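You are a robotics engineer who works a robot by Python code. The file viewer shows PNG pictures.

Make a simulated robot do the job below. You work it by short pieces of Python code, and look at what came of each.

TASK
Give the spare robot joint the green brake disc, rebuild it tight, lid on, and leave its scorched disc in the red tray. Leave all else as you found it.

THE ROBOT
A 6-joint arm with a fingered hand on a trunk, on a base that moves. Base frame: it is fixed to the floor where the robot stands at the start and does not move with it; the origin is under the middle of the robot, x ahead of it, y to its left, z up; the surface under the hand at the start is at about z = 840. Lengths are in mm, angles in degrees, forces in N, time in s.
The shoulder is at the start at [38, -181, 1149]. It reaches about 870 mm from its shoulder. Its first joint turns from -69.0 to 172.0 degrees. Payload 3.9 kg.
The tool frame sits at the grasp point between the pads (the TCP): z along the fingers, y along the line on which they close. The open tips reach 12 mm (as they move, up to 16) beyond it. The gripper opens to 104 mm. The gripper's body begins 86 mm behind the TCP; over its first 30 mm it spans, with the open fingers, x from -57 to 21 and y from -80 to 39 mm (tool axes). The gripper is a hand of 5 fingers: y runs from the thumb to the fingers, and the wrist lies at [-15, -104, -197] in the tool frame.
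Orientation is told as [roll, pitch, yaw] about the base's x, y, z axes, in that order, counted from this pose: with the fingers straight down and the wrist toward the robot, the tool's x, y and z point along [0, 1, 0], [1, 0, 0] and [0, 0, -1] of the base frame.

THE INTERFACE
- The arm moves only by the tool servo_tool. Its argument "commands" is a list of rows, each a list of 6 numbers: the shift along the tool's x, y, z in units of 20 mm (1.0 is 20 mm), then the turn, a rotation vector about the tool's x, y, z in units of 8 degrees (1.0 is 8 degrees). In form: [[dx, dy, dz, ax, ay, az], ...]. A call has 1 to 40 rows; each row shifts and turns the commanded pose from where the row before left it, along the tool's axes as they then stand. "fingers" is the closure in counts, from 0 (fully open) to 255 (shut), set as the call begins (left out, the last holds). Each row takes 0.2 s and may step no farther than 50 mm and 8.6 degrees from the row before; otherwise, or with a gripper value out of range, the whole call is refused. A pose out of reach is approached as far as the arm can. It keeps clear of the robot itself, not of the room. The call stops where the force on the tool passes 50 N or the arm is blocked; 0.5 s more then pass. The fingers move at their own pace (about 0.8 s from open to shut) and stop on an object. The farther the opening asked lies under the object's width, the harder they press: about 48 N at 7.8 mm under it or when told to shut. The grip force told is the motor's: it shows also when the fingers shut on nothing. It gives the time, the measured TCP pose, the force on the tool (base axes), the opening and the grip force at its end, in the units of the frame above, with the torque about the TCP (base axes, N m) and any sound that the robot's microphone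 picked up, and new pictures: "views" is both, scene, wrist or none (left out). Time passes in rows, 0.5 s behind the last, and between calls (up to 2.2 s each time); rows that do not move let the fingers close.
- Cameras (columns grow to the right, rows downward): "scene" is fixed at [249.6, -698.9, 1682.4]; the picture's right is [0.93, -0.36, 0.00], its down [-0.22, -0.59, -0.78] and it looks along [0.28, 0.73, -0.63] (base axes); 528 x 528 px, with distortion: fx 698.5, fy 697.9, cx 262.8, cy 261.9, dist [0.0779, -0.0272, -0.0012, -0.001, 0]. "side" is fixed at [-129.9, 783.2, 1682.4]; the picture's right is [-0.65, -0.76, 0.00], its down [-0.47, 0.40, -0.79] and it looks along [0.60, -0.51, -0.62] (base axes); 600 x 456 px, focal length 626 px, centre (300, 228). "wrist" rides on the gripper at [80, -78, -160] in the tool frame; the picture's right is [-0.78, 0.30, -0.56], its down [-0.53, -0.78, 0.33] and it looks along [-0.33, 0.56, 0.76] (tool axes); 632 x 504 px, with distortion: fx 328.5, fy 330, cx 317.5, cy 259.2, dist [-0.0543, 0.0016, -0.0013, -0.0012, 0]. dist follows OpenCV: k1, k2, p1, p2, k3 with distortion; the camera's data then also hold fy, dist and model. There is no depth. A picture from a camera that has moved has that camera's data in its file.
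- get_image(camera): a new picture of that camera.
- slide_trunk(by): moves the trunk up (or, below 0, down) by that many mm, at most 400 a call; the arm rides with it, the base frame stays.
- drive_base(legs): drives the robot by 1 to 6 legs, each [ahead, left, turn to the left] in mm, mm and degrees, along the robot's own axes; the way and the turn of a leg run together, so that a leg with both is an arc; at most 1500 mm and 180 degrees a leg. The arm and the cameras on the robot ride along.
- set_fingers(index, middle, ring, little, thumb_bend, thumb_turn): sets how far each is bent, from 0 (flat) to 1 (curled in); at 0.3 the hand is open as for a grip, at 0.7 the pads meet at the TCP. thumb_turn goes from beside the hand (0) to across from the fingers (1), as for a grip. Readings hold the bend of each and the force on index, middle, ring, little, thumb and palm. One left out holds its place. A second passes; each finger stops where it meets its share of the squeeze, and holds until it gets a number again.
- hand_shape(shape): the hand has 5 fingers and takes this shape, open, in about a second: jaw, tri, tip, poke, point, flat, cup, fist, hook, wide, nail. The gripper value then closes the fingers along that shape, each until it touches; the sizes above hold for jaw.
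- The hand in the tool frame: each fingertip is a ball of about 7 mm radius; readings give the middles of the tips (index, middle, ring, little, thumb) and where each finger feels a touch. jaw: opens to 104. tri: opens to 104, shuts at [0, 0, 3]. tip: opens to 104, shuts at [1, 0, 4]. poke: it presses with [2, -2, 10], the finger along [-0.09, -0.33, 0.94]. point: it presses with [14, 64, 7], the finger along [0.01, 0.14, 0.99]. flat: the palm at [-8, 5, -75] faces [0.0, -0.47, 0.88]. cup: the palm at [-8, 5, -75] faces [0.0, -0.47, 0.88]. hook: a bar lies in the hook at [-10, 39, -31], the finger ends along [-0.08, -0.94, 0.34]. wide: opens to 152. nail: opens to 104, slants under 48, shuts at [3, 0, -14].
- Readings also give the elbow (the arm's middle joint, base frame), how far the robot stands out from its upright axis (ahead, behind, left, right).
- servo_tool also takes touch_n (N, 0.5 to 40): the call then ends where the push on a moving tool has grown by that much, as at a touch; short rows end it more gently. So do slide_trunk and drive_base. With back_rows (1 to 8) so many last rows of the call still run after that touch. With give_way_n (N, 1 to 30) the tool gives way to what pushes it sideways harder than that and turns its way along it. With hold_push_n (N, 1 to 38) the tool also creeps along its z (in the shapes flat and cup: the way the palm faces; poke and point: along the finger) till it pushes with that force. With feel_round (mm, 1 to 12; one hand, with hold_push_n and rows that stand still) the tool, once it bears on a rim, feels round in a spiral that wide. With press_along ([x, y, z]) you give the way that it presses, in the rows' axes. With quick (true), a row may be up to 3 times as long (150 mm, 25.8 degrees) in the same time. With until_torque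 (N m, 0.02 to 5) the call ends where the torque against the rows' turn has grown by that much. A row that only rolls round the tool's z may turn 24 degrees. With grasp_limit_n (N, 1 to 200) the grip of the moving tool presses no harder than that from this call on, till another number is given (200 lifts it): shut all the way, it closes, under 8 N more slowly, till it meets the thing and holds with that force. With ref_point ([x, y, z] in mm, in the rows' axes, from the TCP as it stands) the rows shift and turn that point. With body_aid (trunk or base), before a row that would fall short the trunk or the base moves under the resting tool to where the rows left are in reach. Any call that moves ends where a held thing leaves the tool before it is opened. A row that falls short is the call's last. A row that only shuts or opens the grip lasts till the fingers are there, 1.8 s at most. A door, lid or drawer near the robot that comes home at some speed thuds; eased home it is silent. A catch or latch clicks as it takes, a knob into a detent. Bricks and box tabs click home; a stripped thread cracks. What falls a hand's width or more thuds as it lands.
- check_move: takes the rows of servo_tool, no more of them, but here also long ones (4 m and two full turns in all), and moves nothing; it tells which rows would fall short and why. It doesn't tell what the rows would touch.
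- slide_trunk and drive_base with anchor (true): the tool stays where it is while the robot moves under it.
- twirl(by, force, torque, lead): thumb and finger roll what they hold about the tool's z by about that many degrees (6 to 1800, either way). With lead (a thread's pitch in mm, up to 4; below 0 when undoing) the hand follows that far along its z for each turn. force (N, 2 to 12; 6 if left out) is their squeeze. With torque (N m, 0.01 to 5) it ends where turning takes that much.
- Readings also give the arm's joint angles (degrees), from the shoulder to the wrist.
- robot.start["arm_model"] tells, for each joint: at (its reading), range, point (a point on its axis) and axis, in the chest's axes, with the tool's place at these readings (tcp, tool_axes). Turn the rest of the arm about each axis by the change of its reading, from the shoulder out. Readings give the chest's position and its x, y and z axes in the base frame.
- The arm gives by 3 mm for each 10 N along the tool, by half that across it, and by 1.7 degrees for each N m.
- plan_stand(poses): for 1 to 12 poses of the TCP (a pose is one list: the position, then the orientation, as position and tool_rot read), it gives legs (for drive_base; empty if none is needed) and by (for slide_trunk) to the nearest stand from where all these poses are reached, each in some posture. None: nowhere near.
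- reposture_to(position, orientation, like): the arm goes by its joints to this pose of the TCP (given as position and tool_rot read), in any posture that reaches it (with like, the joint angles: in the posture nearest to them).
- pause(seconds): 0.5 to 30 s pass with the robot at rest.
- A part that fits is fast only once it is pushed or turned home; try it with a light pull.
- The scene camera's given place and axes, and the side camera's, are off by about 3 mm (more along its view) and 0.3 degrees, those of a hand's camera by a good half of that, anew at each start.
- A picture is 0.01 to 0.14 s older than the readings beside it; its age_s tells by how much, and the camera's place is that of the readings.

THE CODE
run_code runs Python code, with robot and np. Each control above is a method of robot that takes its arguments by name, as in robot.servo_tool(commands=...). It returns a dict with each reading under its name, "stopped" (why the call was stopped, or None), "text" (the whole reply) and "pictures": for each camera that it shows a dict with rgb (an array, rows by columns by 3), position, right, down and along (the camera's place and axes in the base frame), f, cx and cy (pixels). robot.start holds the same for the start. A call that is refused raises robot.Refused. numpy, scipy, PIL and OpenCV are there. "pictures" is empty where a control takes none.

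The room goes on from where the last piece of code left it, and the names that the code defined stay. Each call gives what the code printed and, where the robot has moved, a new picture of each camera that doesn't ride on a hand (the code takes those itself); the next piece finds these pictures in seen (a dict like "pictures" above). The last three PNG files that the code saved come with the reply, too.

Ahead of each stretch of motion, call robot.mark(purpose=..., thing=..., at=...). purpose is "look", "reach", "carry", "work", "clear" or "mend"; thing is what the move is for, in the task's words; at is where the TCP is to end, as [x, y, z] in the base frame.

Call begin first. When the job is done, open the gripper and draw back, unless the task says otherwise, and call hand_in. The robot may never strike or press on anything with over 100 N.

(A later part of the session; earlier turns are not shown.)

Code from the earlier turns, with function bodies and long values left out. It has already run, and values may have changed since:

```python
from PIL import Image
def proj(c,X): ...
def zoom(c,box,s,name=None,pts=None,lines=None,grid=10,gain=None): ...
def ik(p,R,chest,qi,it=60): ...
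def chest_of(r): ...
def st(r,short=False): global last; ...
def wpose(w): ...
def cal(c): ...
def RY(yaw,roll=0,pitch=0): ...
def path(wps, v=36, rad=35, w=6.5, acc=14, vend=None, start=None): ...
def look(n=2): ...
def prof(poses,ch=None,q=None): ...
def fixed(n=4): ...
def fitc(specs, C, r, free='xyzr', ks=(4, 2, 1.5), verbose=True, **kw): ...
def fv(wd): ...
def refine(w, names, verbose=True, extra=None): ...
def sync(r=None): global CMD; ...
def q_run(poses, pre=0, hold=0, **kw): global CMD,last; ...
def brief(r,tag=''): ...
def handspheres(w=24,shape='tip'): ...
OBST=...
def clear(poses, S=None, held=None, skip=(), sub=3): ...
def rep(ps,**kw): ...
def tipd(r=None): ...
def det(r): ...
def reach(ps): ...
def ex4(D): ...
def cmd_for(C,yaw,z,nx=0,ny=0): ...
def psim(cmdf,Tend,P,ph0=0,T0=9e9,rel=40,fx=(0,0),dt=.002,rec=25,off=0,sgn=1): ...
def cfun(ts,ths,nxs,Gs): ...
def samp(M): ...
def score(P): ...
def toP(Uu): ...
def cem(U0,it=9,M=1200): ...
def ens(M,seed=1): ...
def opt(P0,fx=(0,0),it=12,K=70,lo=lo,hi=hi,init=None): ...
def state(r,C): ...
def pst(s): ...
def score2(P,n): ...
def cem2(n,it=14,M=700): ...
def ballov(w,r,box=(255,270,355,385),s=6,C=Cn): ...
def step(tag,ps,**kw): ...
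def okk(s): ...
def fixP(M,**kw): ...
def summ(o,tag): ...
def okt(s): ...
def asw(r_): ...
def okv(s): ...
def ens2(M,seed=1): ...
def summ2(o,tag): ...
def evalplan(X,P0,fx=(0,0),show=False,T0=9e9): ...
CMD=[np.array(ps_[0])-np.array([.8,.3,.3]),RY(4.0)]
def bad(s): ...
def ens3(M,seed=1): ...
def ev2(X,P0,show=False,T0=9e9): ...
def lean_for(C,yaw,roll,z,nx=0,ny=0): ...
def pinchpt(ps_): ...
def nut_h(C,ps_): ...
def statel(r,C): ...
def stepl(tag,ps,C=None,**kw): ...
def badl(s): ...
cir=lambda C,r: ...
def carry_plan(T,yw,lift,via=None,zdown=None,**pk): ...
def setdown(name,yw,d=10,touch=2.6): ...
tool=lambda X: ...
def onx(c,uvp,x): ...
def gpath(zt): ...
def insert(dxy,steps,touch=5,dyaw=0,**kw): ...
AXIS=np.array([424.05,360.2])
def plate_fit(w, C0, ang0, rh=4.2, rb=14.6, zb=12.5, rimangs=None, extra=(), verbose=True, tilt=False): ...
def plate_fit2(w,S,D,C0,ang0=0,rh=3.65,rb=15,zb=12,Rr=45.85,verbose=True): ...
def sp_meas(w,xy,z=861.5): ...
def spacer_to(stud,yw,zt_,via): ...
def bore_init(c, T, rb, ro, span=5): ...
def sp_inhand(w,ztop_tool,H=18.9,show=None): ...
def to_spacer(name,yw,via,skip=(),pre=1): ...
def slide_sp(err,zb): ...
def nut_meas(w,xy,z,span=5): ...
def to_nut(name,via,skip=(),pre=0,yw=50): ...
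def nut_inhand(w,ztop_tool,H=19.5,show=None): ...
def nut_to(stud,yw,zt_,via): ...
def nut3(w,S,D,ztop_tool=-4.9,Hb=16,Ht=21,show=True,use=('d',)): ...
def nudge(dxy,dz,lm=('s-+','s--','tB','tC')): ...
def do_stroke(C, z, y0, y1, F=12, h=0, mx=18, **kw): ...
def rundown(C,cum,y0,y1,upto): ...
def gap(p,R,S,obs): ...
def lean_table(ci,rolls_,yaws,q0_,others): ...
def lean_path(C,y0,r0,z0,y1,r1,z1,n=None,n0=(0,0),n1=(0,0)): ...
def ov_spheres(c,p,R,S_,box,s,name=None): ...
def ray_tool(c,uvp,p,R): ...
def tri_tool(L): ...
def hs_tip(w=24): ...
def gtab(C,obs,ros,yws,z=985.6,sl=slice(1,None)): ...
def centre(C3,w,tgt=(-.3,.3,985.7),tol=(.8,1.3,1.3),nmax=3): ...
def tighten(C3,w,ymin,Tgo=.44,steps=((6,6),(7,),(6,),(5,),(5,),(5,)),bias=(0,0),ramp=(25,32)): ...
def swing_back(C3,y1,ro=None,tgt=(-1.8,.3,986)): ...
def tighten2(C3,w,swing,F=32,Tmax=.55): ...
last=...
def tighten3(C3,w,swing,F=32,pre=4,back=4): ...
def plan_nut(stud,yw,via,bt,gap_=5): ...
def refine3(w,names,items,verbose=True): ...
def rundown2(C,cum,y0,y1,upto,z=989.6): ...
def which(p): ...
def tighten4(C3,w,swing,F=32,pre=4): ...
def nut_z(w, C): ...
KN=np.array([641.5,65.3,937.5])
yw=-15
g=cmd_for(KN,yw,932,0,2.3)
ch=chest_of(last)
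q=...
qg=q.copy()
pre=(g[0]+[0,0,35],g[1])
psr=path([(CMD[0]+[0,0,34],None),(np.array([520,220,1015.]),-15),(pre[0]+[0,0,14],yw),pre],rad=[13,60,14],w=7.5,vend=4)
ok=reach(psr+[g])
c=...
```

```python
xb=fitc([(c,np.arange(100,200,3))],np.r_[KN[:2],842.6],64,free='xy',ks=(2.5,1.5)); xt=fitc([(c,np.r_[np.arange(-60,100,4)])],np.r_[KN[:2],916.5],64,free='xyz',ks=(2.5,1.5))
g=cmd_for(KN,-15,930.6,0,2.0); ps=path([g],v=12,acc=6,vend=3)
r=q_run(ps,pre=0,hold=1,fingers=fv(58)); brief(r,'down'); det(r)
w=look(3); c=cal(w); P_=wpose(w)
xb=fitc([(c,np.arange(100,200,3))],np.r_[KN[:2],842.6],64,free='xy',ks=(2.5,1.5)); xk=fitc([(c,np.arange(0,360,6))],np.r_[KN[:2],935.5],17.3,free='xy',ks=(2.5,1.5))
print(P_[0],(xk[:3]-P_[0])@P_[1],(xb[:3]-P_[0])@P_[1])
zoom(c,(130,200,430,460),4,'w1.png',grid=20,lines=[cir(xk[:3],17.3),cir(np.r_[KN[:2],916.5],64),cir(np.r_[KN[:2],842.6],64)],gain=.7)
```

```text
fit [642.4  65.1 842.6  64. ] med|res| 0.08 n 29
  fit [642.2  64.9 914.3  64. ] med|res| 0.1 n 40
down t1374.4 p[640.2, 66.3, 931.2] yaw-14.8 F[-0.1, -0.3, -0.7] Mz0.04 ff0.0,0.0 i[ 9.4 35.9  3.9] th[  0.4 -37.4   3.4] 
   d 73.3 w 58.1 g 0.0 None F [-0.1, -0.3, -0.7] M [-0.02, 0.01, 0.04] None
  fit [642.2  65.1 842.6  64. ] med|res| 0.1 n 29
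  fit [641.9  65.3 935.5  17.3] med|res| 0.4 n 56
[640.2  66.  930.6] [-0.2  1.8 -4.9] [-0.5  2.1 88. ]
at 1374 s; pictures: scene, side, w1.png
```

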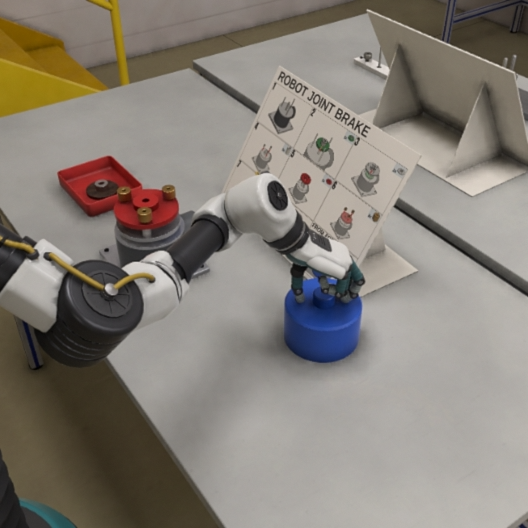

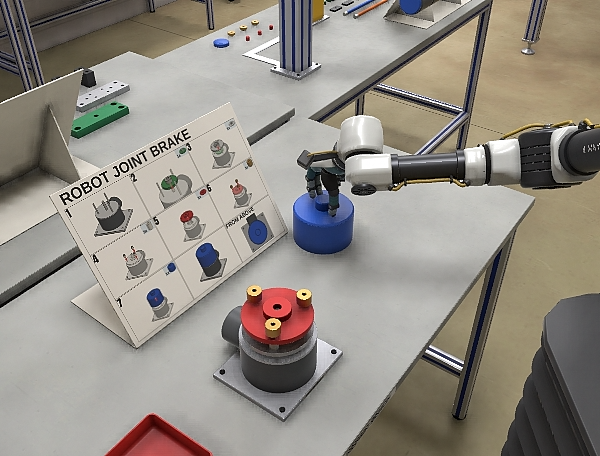

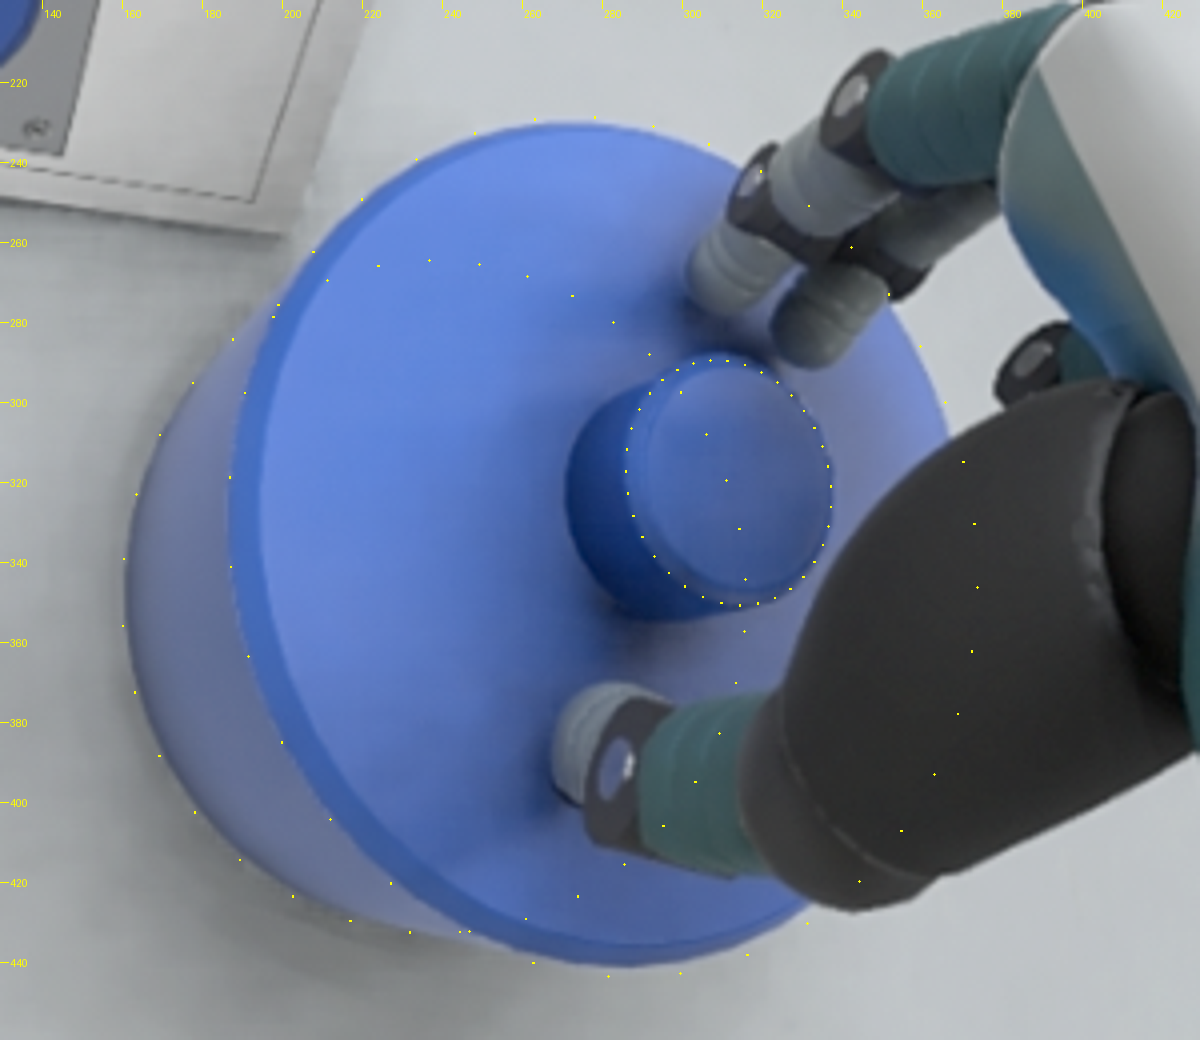

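```python
W0=w
r=q_run([],hold=2,fingers=255,grasp_limit_n=25); brief(r,'grip'); det(r); print(r['finger forces'],r['fingertips'])
w=look(3); c=cal(w); P_=wpose(w)
xb=fitc([(c,np.arange(100,200,3))],np.r_[KN[:2],842.6],64,free='xy',ks=(2.5,1.5)); xt=fitc([(c,np.arange(-60,250,4))],np.r_[KN[:2],914.3],64,free='xyz',ks=(2.5,1.5))
bt=(xb[:3]-P_[0])@P_[1]; print('bottom in tool',bt,'shoulder',(xt[:3]-P_[0])@P_[1]); W1=w
ff=r['finger forces']
OBST.pop('lid',None); OBST.pop('lidknob',None)
y2=12; on=cmd_for(AXIS,y2,926.2+bt[2],bt[0],bt[1]); ov=(np.r_[on[0][:2],993.5+8+bt[2]],on[1]); p0=CMD[0].copy()
for v1,y1 in (([555,280,1102.],5),([545,270,1102.],5)):
    ps=path([(p0+[0,0,40],None),(np.array(v1),y1),(ov[0]+[0,0,12],y2),ov],rad=[28,50,10],v=30,w=6,acc=9,vend=3)
    ok=reach(ps); pr=rep(ps[2:],S=handspheres(34,'tri'),held=(65,bt[2])); print(ok)
    if ok[0] and pr[:,4].min()>30: break
print(pr[:,:5])
if min(ff[0],ff[1])>6 and ff[4]>15 and ok[0] and pr[:,4].min()>30 and clear(ps[2:],S=handspheres(34,'tri'),held=(65,bt[2]))[0][0]>6:
    robot.mark(purpose='carry',thing='lid: onto the joint',at=[float(x) for x in on[0]])
    r=q_run(ps,hold=2); brief(r,'over'); det(r); print(r['finger forces'],r['fingertips'])
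    w=look(3); S,D=fixed(4); Image.fromarray(np.clip(w['rgb'],0,255).astype(np.uint8)).resize((1264,1008),Image.BICUBIC).save('w1.png')
```

```text
grip t1376.6 p[640.3, 66.0, 931.1] yaw-14.8 F[-0.12, 0.0, 0.28] Mz0.03 ff9.1,17.5 i[ 8.2 20.3  3.7] th[ -0.3 -22.6   3. ] 
   d 42.9 w 27.2 g 20.6 [[7.7, 16.8, 3.5], [-5.7, 17.3, 2.6], None, None, [-1.2, -18.6, 3.5]] F [0.2, -0.5, 0.1] M [0.0, -0.03, 0.03] None
[9.1, 8.8, 0.0, 0.0, 17.5, 0.0] [[8.2, 20.3, 3.7], [-8.0, 21.0, 3.0], [-24.4, -6.5, -61.9], [-36.4, -6.3, -68.0], [-0.3, -22.6, 3.0]]
  fit [640.2  65.6 842.6  64. ] med|res| 0.08 n 27
  fit [640.3  65.  912.8  64. ] med|res| 0.09 n 65
bottom in tool [-0.4 -0.2 87.9] shoulder [-0.7  0.2 17.6]
rows 18 margin 6.0 smin 47.0 dq 6.0 [(8.0, 'nA', [424.0, 361.0, 1089.0]), (8.0, 'nB', [424.0, 361.0, 1089.0]), (8.0, 'nC', [424.0, 361.0, 1089.0]), (16.5, 'hub', [424.0, 361.0, 1089.0])]
(True, 'every row is in reach')
[[ 636.   75.  973.   44.   49.]
 [ 627.   97.  989.   40.   47.]
 [ 618.  120. 1004.   36.   48.]
 [ 609.  143. 1018.   32.   51.]
 [ 600.  166. 1032.   28.   54.]
 [ 591.  190. 1047.   24.   57.]
 [ 581.  213. 1061.   20.   61.]
 [ 572.  236. 1075.   17.   65.]
 [ 561.  259. 1088.   14.   69.]
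 [ 544.  281. 1097.   11.   72.]
 [ 523.  299. 1101.    9.   74.]
 [ 498.  315. 1102.    8.   75.]
 [ 474.  330. 1102.    7.   77.]
 [ 453.  343. 1102.    6.   79.]
 [ 438.  352. 1101.    7.   80.]
 [ 427.  359. 1099.    7.   81.]
 [ 424.  361. 1092.    8.   82.]
 [ 424.  361. 1089.    9.   82.]]
over t1381.1 p[426.1, 360.3, 1089.7] yaw12.1 F[0.04, 0.25, -1.01] Mz0.02 ff12.7,23.4 i[ 8.2 20.3  3.7] th[  0.2 -21.8   3. ] 
   d 42.1 w 25.2 g 24.6 [[7.4, 15.4, 3.7], [-7.3, 17.1, 2.9], None, None, [0.3, -16.7, 2.8]] F [0.7, 0.2, -2.2] M [0.02, 0.03, 0.02] None
[12.7, 11.7, 0.0, 0.1, 23.4, 0.0] [[8.2, 20.3, 3.7], [-8.9, 21.4, 2.5], [-24.8, -4.6, -65.8], [-37.2, -4.7, -69.7], [0.2, -21.8, 3.0]]
at 1381 s; pictures: scene, side, w1.png
```

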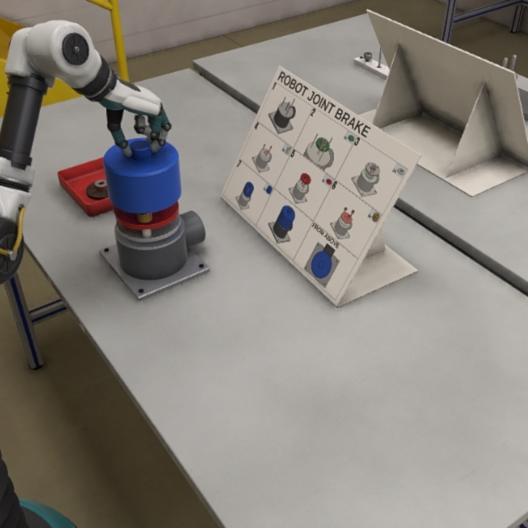

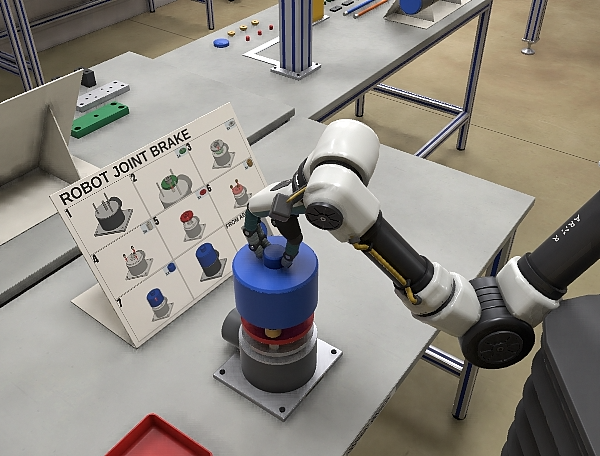

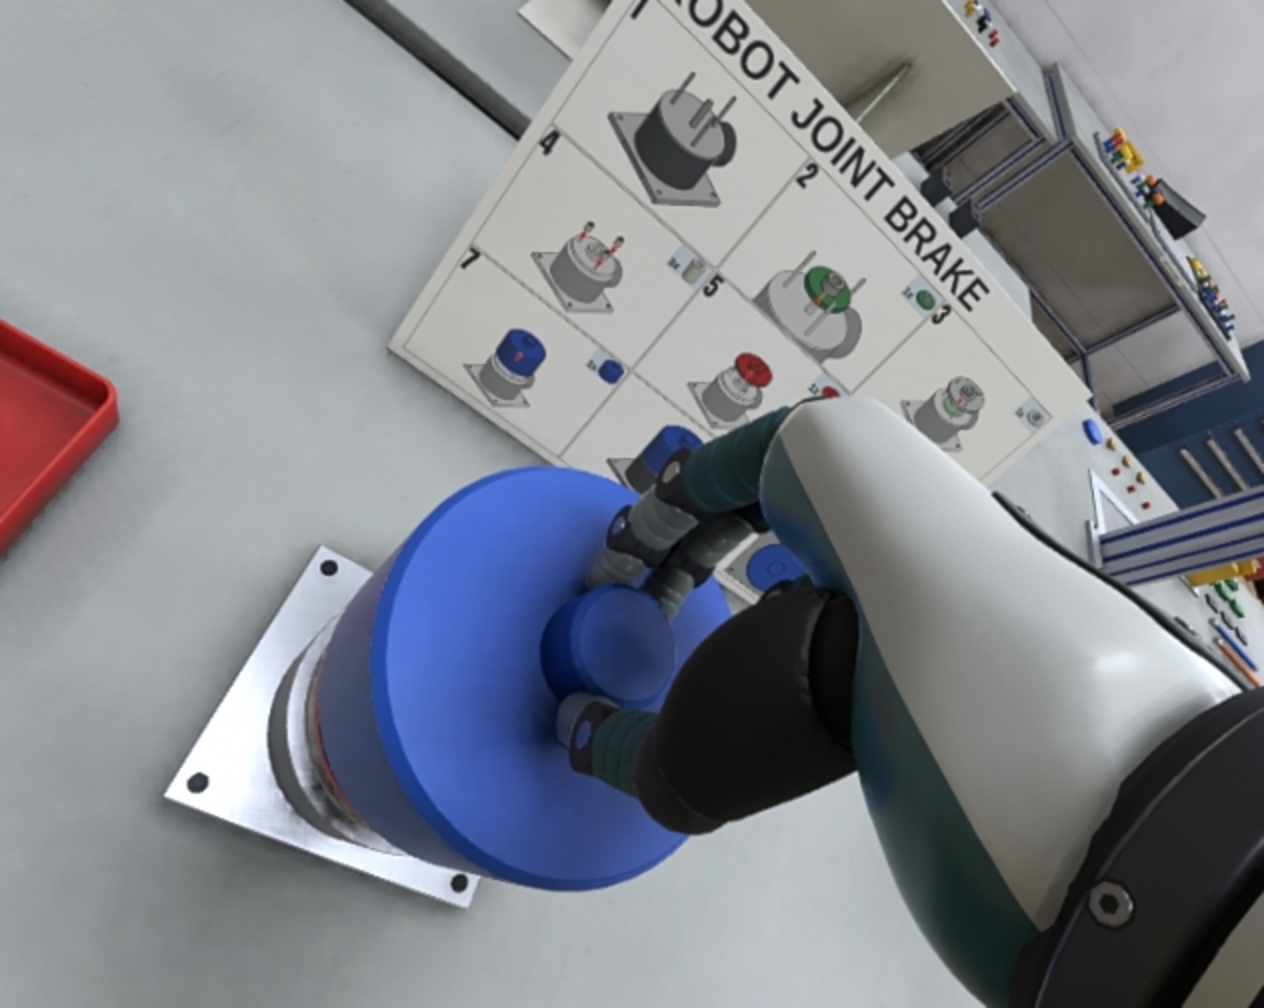

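```python
def lid_fit(w,S,D,z0,show=True,wr=True):
    c=cal(w); cs=cal(S); cd=cal(D); p,R=w.get('pose') or wpose(w)
    az=lambda cam: np.degrees(np.arctan2(*(cam['position'][:2]-AXIS)[::-1]))
    B0=np.r_[p[:2],z0]
    sb=[(cs,az(cs)+np.arange(-85,86,4)),(cd,az(cd)+np.arange(-85,86,4))]+([(c,az(c)+np.arange(-40,41,3))] if wr else [])
    b=fitc(sb,B0,64,free='xyz',ks=(3,2,1.5),chan=None)
    st_=[(cs,az(cs)+np.r_[np.arange(75,125,3),np.arange(235,286,3)]),(cd,az(cd)+np.r_[np.arange(75,125,3),np.arange(235,286,3)]),(c,az(c)+np.arange(-130,130,4))]
    t=fitc(st_,b[:3]+[0,0,71],64,free='xyz',ks=(3,2,1.5))
    print('  bottom off',b[:2]-AXIS,'z',b[2],' shoulder off',t[:2]-AXIS,'z',t[2],' in tool',(b[:3]-p)@R,(t[:3]-p)@R)
    if show:
        L=[cir(b[:3],64),cir(t[:3],64),cir(np.r_[AXIS,926.2],64)]; u=proj(cs,b[:3])[0]; v=proj(cd,b[:3])[0]
        a=zoom(cs,(u[0]-50,u[1]-70,u[0]+50,u[1]+70),6,grid=0,lines=L,gain=.8); b2=zoom(cd,(v[0]-50,v[1]-70,v[0]+50,v[1]+70),6,grid=0,lines=L,gain=.8)
        im=Image.new('RGB',(1200,840)); im.paste(a,(0,0)); im.paste(b2,(600,0)); im.save('n.png')
        zoom(c,(110,210,390,460),4,'w1.png',grid=0,lines=L,gain=.8)
    return b[:3],t[:3]
refine(w,['s-+','s--','s++'])
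b,t=lid_fit(w,S,D,1001.5)
cs=cal(S); cd=cal(D); az=lambda cam: np.degrees(np.arctan2(*(cam['position'][:2]-AXIS)[::-1]))
print('housing'); h=fitc([(cs,az(cs)+np.arange(-80,60,4)),(cd,az(cd)+np.arange(-60,86,4)),(cal(w),az(cal(w))+np.arange(-40,41,3))],np.r_[AXIS,926.2],64,free='xyz',ks=(2,1.5))
```

```text
refine n 2 d [-1.3 -0.8  0.1 -0.   0.   0. ] res 0.8698360983035514 pose [ 424.7  360.5 1089.9] [ 0.2  0.  12.1]
  fit [ 424.9  360.  1000.9   64. ] med|res| 0.14 n 109
  fit [ 425.3  359.9 1072.4   64. ] med|res| 0.14 n 126
  bottom off [ 0.8 -0.2] z 1000.8864853693028  shoulder off [ 1.2 -0.3] z 1072.3927970433874  in tool [-0.8  0.1 89. ] [-0.8  0.4 17.5]
housing
  fit [424.6 360.  921.9  64. ] med|res| 0.14 n 95
at 1381 s; pictures: n.png, w1.png
```

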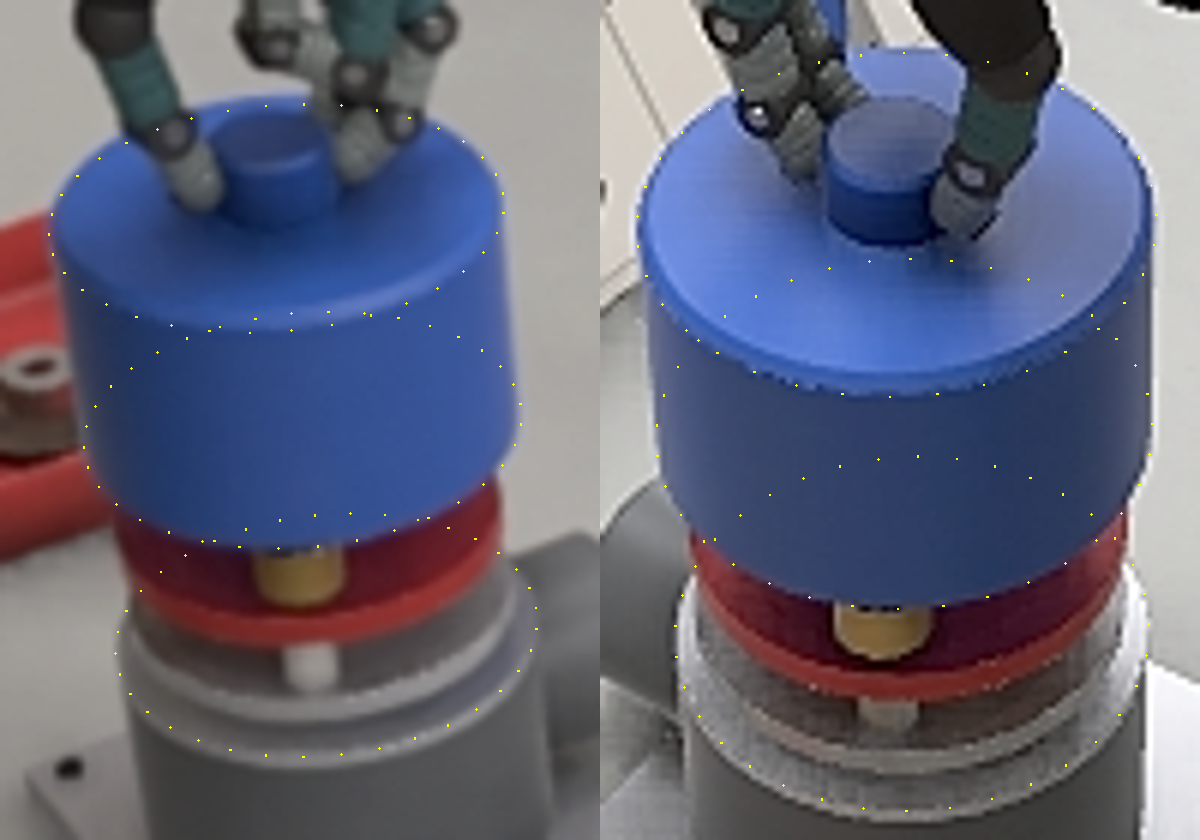

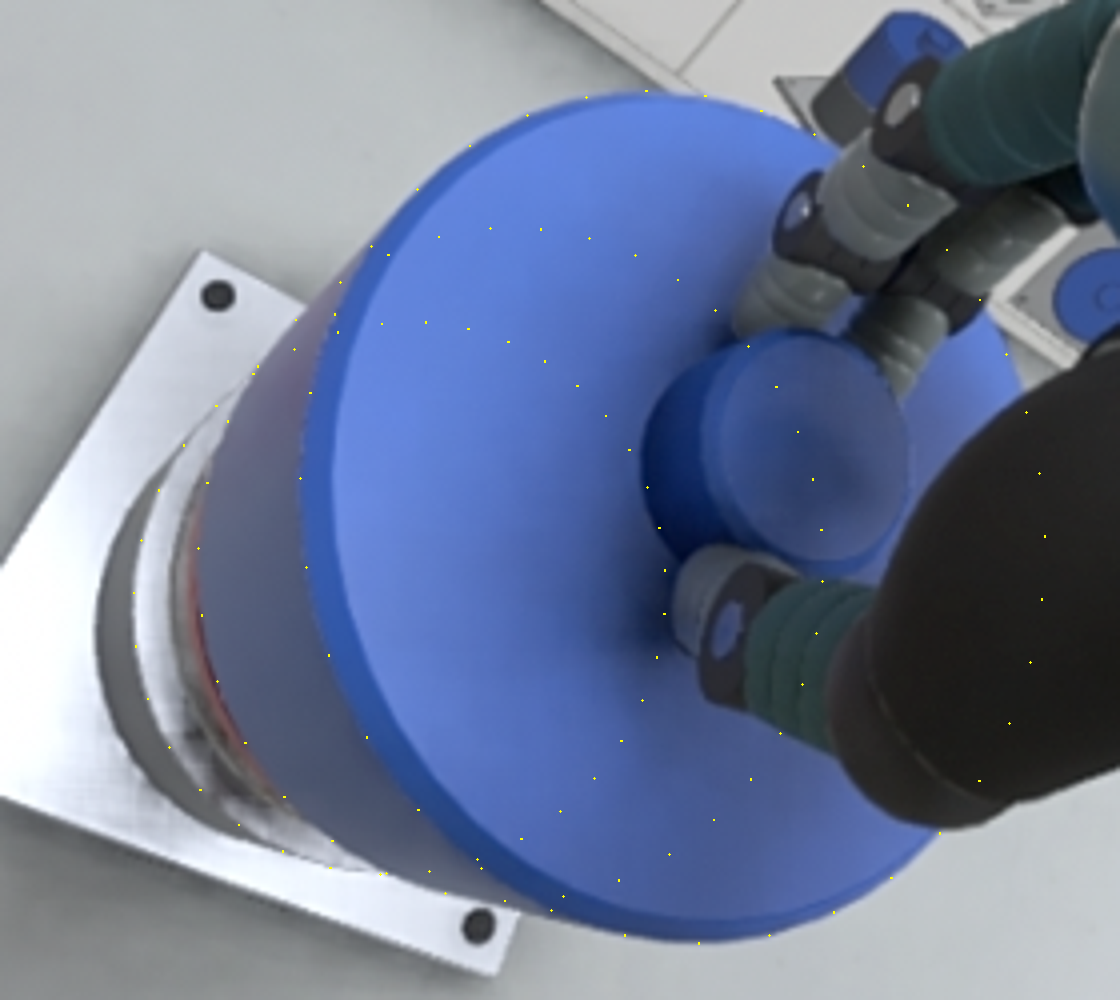

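```python
r,tg=insert(np.array([-.6,.1]),[3,5]+[6]*9+[4,3]+[2]*6,touch=4.5); print(r.get('heard'),r['finger forces'])
w=look(3); S,D=fixed(4); refine(w,['s-+','s--']); b,t=lid_fit(w,S,D,w['pose'][0][2]-89)
```

```text
STOP stopped in row 18: the force on the tool changed by as much as was asked; the commanded pose now lies on the row's line, as far along as the tool got
insert t1385.6 p[424.9, 359.7, 1017.1] yaw12.0 F[-0.3, 0.6, -0.5] Mz0.0 ff12.8,23.4 i[ 8.2 20.3  3.7] th[  0.2 -21.8   3. ] 
   d 42.1 w 25.2 g 24.7 [[8.0, 15.8, 4.6], [-7.1, 17.6, 2.8], None, None, [0.3, -16.9, 2.6]] F [-0.3, 0.6, -0.5] M [0.05, 0.01, 0.0] stopped in row 18: the force on the tool changed by as much as was asked; the commanded pose now lies on the row's line, as far along as the tool got
None [12.8, 12.0, 0.0, 0.0, 23.4, 0.1]
  refine n 2 d [-0.7  0.2  0.2  0.   0.  -0.1] res 3.3279965140422973 pose [ 423.8  360.4 1017.2] [-0.2 -0.2 11.9]
  fit [425. 359. 923.  64.] med|res| 0.37 n 104
  fit [424.3 359.8 999.7  64. ] med|res| 0.13 n 126
  bottom off [ 0.9 -1.2] z 922.9835520392938  shoulder off [ 0.3 -0.4] z 999.7138041459707  in tool [-1.3  0.6 94.3] [-0.6  0.4 17.5]
at 1386 s; pictures: scene, side, n.png, w1.png
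```

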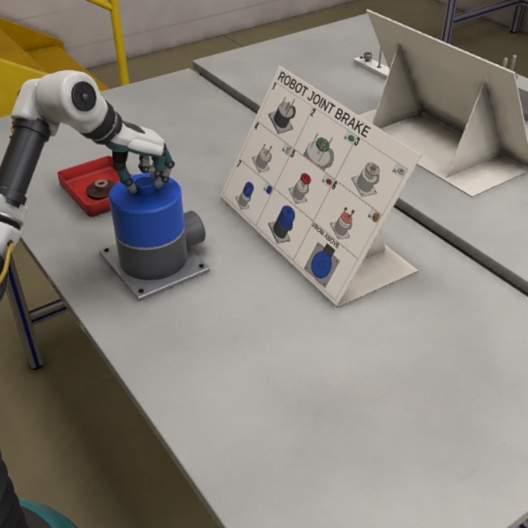

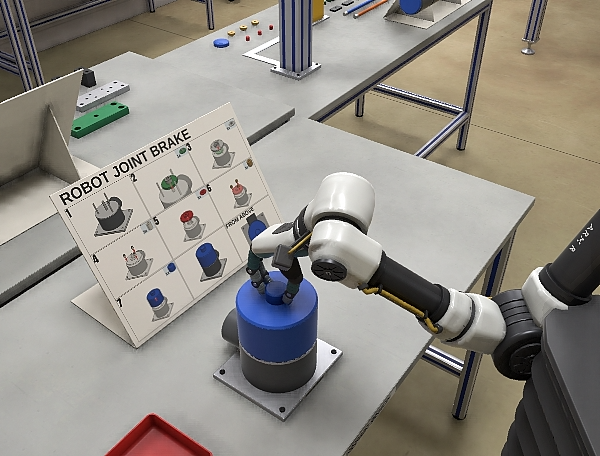

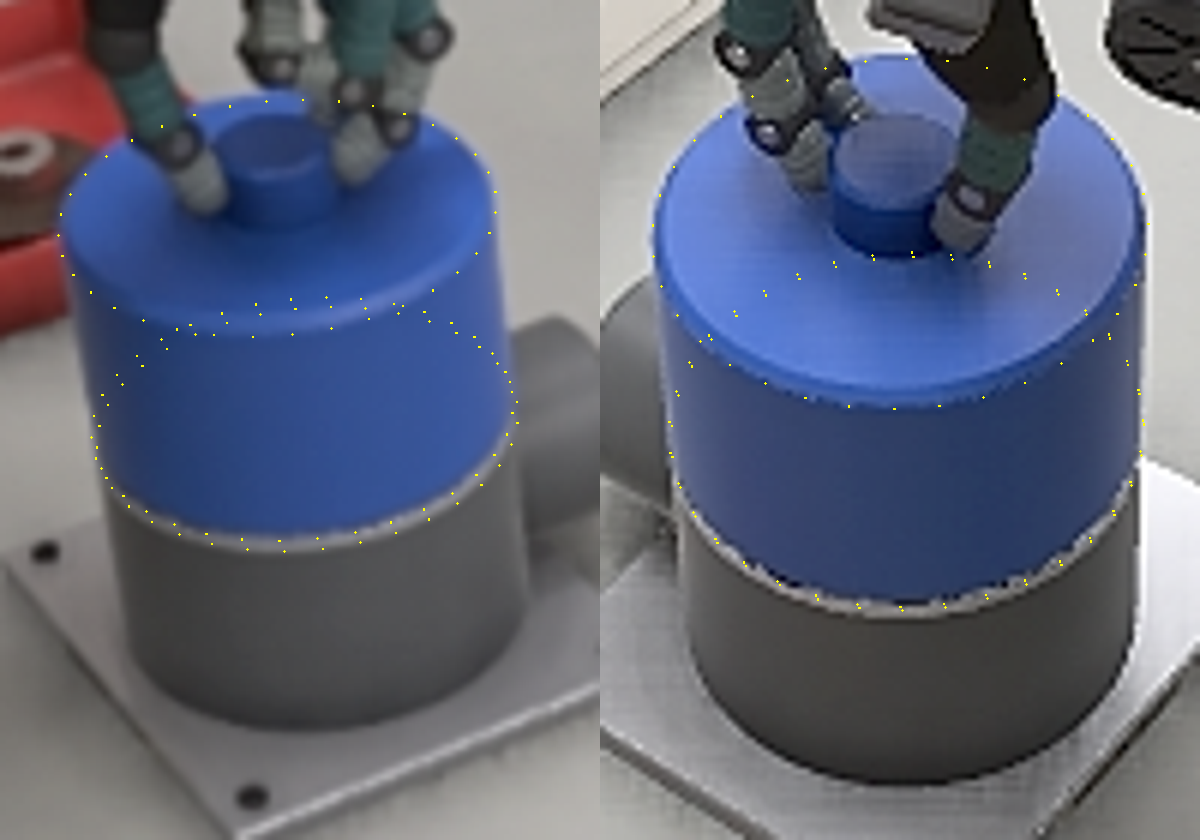

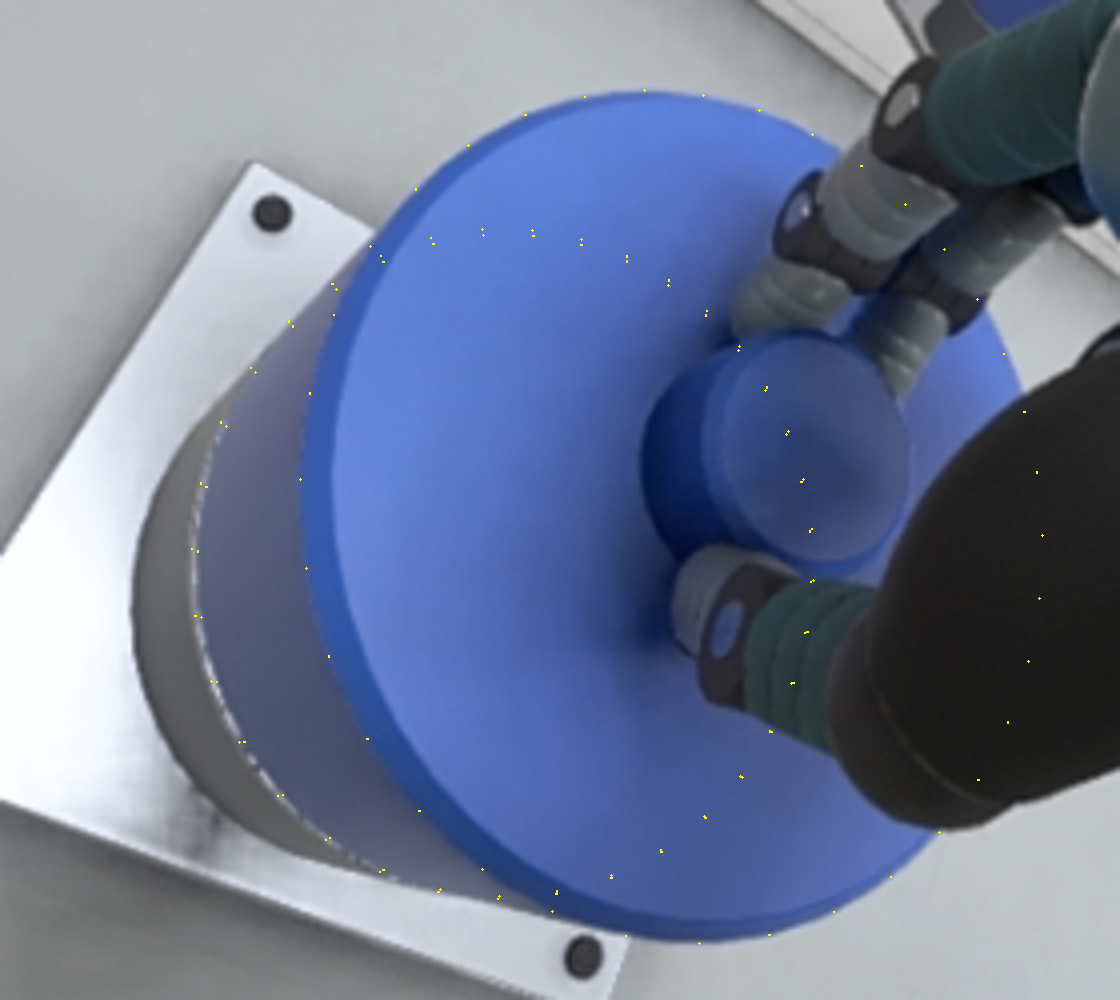

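```python
robot.mark(purpose='work',thing='lid: press home',at=[424.,360.2,1014.5])
r=st(robot.servo_tool(commands=[[0.]*6]*8,hold_push_n=24)); print(r['text'])
w=look(3); S,D=fixed(4); refine(w,['s-+']); b,t=lid_fit(w,S,D,w['pose'][0][2]-89,show=False)
S0=dict(robot.start['pictures']['scene']); print(robot.start['pictures'].keys())
```

```text
t1387.3 pos[425.0, 359.8, 1013.9] rot[0.4, -1.0, 12.0] F[-1.5, 2.0, 22.8] M[0.02, 0.09, 0.01] w27.3 g24.9
   mean force: [-0.54, 1.36, 16.66]
   touch: [[8.2, 16.1, 3.9], [-7.4, 16.2, 3.2], None, None, [0.4, -17.5, 2.4]]
   joints allow a turn about the tool's z of: [60.0, -130.0]
   heard: snap
   stops so far: 1, the hardest at 61 N
   q[15.8, -1.7, 0.0, 109.7, -24.0, -93.4, 30.2] ff[14.4, 13.1, 0.0, 0.0, 26.9, 0.1] tips[[8.2, 20.3, 3.7], [-9.2, 19.7, 3.4], [-24.8, -4.6, -65.8], [-37.2, -4.7, -69.7], [0.7, -22.0, 2.0]]
clock: 1387.3
position: [425.0, 359.8, 1013.9]
tool_rot: [0.4, -1.0, 12.0]
ft_force: [-1.5, 2.0, 22.8]
mean force: [-0.54, 1.36, 16.66]
moment: [0.02, 0.09, 0.01]
grip_width: 27.3
grip_force: 24.9
shape: tri
bend: [0.6, 0.61, 1.0, 1.0, 0.57, 1.0]
finger forces: [14.4, 13.1, 0.0, 0.0, 26.9, 0.1]
fingertips: [[8.2, 20.3, 3.7], [-9.2, 19.7, 3.4], [-24.8, -4.6, -65.8], [-37.2, -4.7, -69.7], [0.7, -22.0, 2.0]]
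touch: [[8.2, 16.1, 3.9], [-7.4, 16.2, 3.2], -, -, [0.4, -17.5, 2.4]]
joint angles: [15.8, -1.7, 0.0, 109.7, -24.0, -93.4, 30.2]
elbow: [118.1, 167.5, 1039.6]
joints allow a turn about the tool's z of: [60.0, -130.0]
trunk travel left (down, up): [-452.0, 5.0]
robot x, y, heading: [-91.7, 176.2, 50.5]
stands out: [520.0, 309.0, 286.0, 348.0]
chest position: [-116.6, 152.7, 1348.3]
chest axes: [[0.6359, 0.7717, 0.0012], [-0.7717, 0.6359, 0.0001], [-0.0006, -0.001, 1.0]]
heard: snap
stops so far: 1, the hardest at 61 N
  refine n 1 d [-0.8  0.4 -0.   0.   0.   0. ] res 0.38471670700872096 pose [ 424.1  360.3 1014.4] [ 0.4 -1.  12. ]
  fit [424.  360.2 922.2  64. ] med|res| 0.12 n 91
  fit [424.4 359.9 998.5  64. ] med|res| 0.13 n 125
  bottom off [-0.1  0. ] z 922.2119458340643  shoulder off [ 0.4 -0.3] z 998.5465963627533  in tool [-0.8 -1.7 92.1] [-0.6 -0.1 15.8]
dict_keys(['scene', 'wrist', 'side'])
at 1387 s; pictures: scene, side
```

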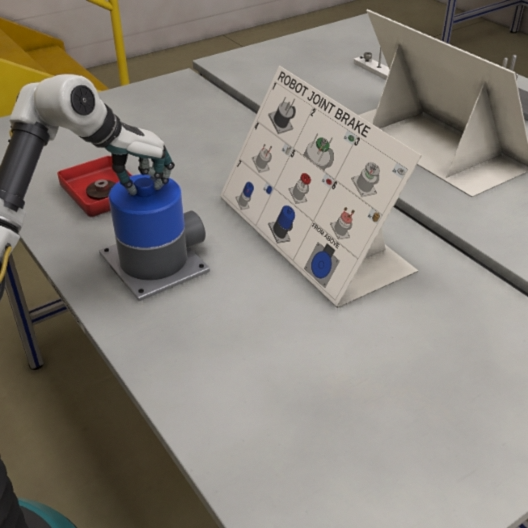

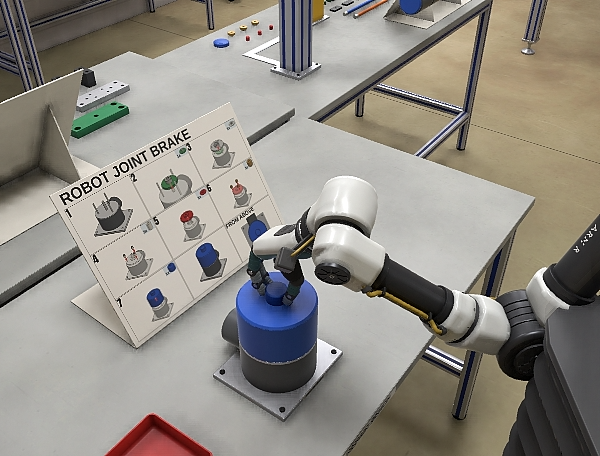

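```python
robot.mark(purpose='work',thing='lid: light pull to check',at=[424.,360.2,1016.5])
def upz(d,n,hold=2,**kw):
    return st(robot.servo_tool(commands=[[0.,0.,-d/n/20,0.,0.,0.]]*n+[[0.]*6]*hold,**kw),short=True)
r=upz(7,3); Fz=r['mean force'][2]
for i in range(3):
    if Fz<-4 or r.get('heard'): break
    r=upz(min(3.,max(1.,(Fz+5)*.33)),2); Fz=r['mean force'][2]
w=look(3); S,D=fixed(4); refine(w,['s-+']); b,t=lid_fit(w,S,D,w['pose'][0][2]-89,show=False)
```

```text
t1388.4 pos[424.4, 361.1, 1015.6] rot[0.2, -0.6, 12.0] F[0.9, 2.1, 10.9] M[0.0, 0.06, 0.02] w27.3 g25.2
   mean force: [0.75, 1.68, 11.33]
   touch: [[7.5, 16.1, 3.9], [-6.9, 15.8, 2.3], None, None, [0.0, -17.1, 2.4]]
   joints allow a turn about the tool's z of: [60.0, -130.0]
   stops so far: 1, the hardest at 61 N
t1389.3 pos[424.4, 361.2, 1015.8] rot[0.1, -0.5, 12.0] F[1.6, 0.9, 7.3] M[0.0, 0.0, -0.02] w27.2 g24.9
   mean force: [1.15, 1.56, 7.44]
   touch: [[8.8, 15.9, 4.1], [-7.6, 15.6, 2.6], None, None, [-0.3, -17.5, 1.5]]
   joints allow a turn about the tool's z of: [60.0, -130.0]
   stops so far: 1, the hardest at 61 N
t1390.2 pos[425.4, 360.7, 1015.9] rot[-0.1, 0.0, 12.0] F[2.1, 1.6, 1.6] M[0.02, -0.06, -0.05] w27.3 g25.3
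   mean force: [1.57, 1.05, 1.91]
   touch: [[8.0, 15.8, 3.6], [-7.5, 15.7, 3.2], None, None, [-0.5, -17.3, 1.7]]
   joints allow a turn about the tool's z of: [60.0, -130.0]
   stops so far: 1, the hardest at 61 N
t1391.1 pos[425.3, 360.7, 1016.2] rot[-0.2, 0.1, 12.0] F[2.6, 0.9, -2.2] M[0.01, -0.04, -0.01] w27.0 g25.3
   mean force: [3.0, 0.99, -1.29]
   touch: [[8.6, 16.3, 4.0], [-7.5, 15.3, 3.3], None, None, [-0.9, -18.5, 1.8]]
   joints allow a turn about the tool's z of: [60.0, -130.0]
   stops so far: 1, the hardest at 61 N
  refine n 1 d [-0.3  0.1 -0.   0.   0.   0. ] res 0.1283516001801388 pose [ 424.2  360.9 1015.9] [-0.2  0.1 12. ]
  fit [424.1 360.3 922.2  64. ] med|res| 0.12 n 95
  fit [424.4 360.3 998.7  64. ] med|res| 0.13 n 126
  bottom off [0.  0.1] z 922.1662196178784  shoulder off [0.4 0.1] z 998.7451241745035  in tool [-0.2 -0.1 93.8] [-0.6  0.2 17.2]
at 1391 s; pictures: scene, side
```

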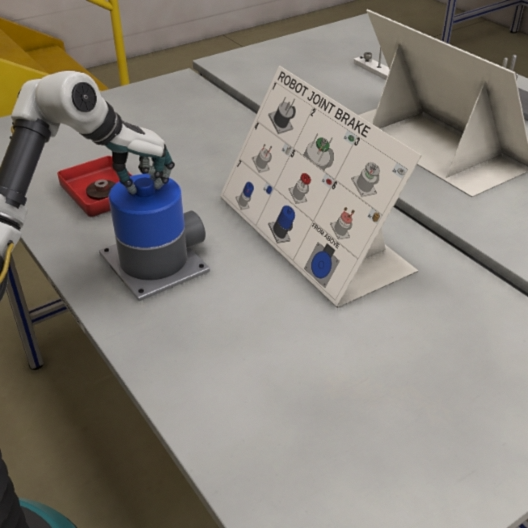

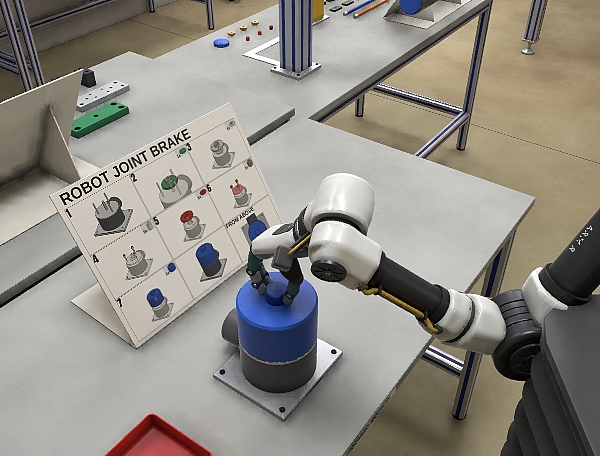

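```python
r=upz(2.6,2)
w=look(3); S,D=fixed(4); refine(w,['s-+']); b,t=lid_fit(w,S,D,w['pose'][0][2]-89,show=False)
```

```text
t1392.0 pos[425.2, 360.8, 1016.4] rot[-0.3, 0.2, 11.9] F[3.7, 0.1, -6.3] M[0.01, -0.06, 0.01] w26.8 g25.4
   mean force: [3.41, 0.06, -5.77]
   touch: [[7.9, 16.4, 3.7], [-6.9, 17.2, 3.0], None, None, [0.0, -17.8, 2.8]]
   joints allow a turn about the tool's z of: [60.0, -120.0]
   stops so far: 1, the hardest at 61 N
  refine n 1 d [-0.3 -0.4 -0.  -0.   0.   0. ] res 0.2613081363136871 pose [ 423.7  360.7 1016.3] [-0.3  0.1 11.9]
  fit [424.  360.2 922.2  64. ] med|res| 0.14 n 94
  fit [424.2 360.1 998.8  64. ] med|res| 0.13 n 125
  bottom off [-0.1 -0. ] z 922.235473828241  shoulder off [ 0.1 -0.1] z 998.7737696217083  in tool [-0.   0.3 94. ] [-0.6  0.4 17.5]
at 1392 s; pictures: scene, side
```

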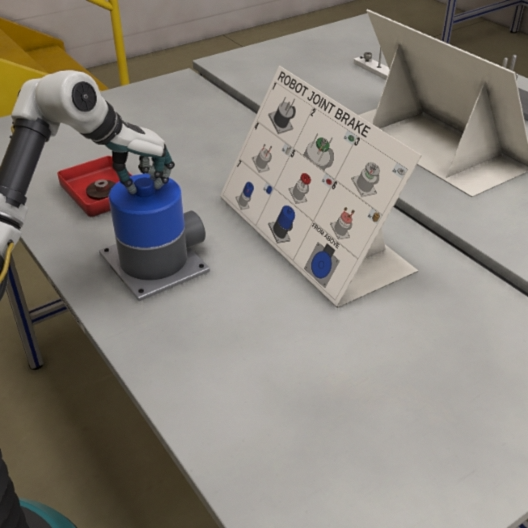

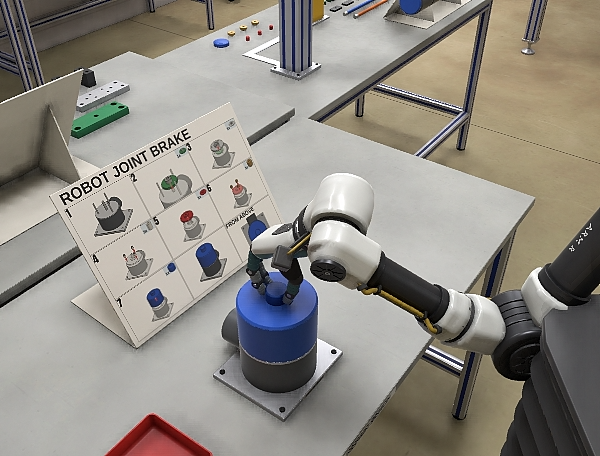

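```python
sync(r); CMD[0]=w['pose'][0]+[0,0,3.]; CMD[1]=RY(12)
for T in ([470,330,1140.],[480,320,1130.],[500,300,1125.]):
    ps=path([(CMD[0]+[0,0,45],None),(np.array(T),20)],rad=[22],v=30,acc=9,vend=4); ok=reach(ps); pr=prof(ps); print(T,ok,pr[:,3].min(),pr[:,4].min())
    if ok[0] and pr[:,3].min()>3 and pr[:,4].min()>30: break
robot.mark(purpose='clear',thing='lid',at=[float(x) for x in T])
r=q_run([],pre=1,fingers=fv(70)); brief(r,'open'); det(r)
if max(r['finger forces'])<1 and tipd(r)>60:
    r=q_run(ps,fingers=0); st(r)
    w=look(3); S,D=fixed(5)
    P0=robot.start['pictures']; im=Image.new('RGB',(1200,984))
    for i,(a,b_) in enumerate(((P0['scene']['rgb'],S['rgb']),(P0['side']['rgb'],D['rgb']))):
        im.paste(Image.fromarray(np.asarray(a).astype(np.uint8)),(0,528*i)); im.paste(Image.fromarray(np.asarray(b_).astype(np.uint8)),(600,528*i))
    im.save('n.png')
    S0=dict(S); S0['rgb']=np.asarray(P0['scene']['rgb']); D0=dict(D); D0['rgb']=np.asarray(P0['side']['rgb'])
    im=Image.new('RGB',(1300,1400)); 
    im.paste(zoom(S0,(90,160,220,300),5,grid=20),(0,0)); im.paste(zoom(S,(90,160,220,300),5,grid=20),(650,0)); im.paste(zoom(D0,(210,265,340,405),5,grid=20),(0,700)); im.paste(zoom(D,(210,265,340,405),5,grid=20),(650,700)); im.save('w1.png')
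```

```text
[470, 330, 1140.0] (True, 'every row is in reach') 2.0 63.0
[480, 320, 1130.0] (True, 'every row is in reach') 4.0 62.0
open t1393.8 p[423.4, 360.5, 1016.4] yaw12.0 F[1.35, -0.08, -0.09] Mz-0.01 ff0.0,0.1 i[ 8.3 41.4  3.8] th[  0.  -43.6   2.2] 
   d 85.0 w 69.3 g 0.1 None F [-0.9, 0.4, 0.0] M [-0.01, 0.02, -0.01] None
t1396.0 pos[480.9, 320.5, 1130.3] rot[0.0, -0.3, 20.3] F[-0.4, 0.1, -0.2] M[0.03, 0.0, -0.01] w102.0 g0.1
   joints allow a turn about the tool's z of: [30.0, -100.0]
   stops so far: 1, the hardest at 61 N
   q[28.0, 18.4, 0.0, 116.6, 0.4, -111.5, 26.7] ff[0.0, 0.1, 0.0, 0.0, 0.0, 0.0] tips[[8.5, 58.0, 2.2], [-8.7, 59.0, 3.9], [-24.8, -7.2, -54.4], [-36.6, -8.4, -62.3], [-0.3, -60.3, 2.5]]
at 1396 s; pictures: scene, side, n.png, w1.png
```

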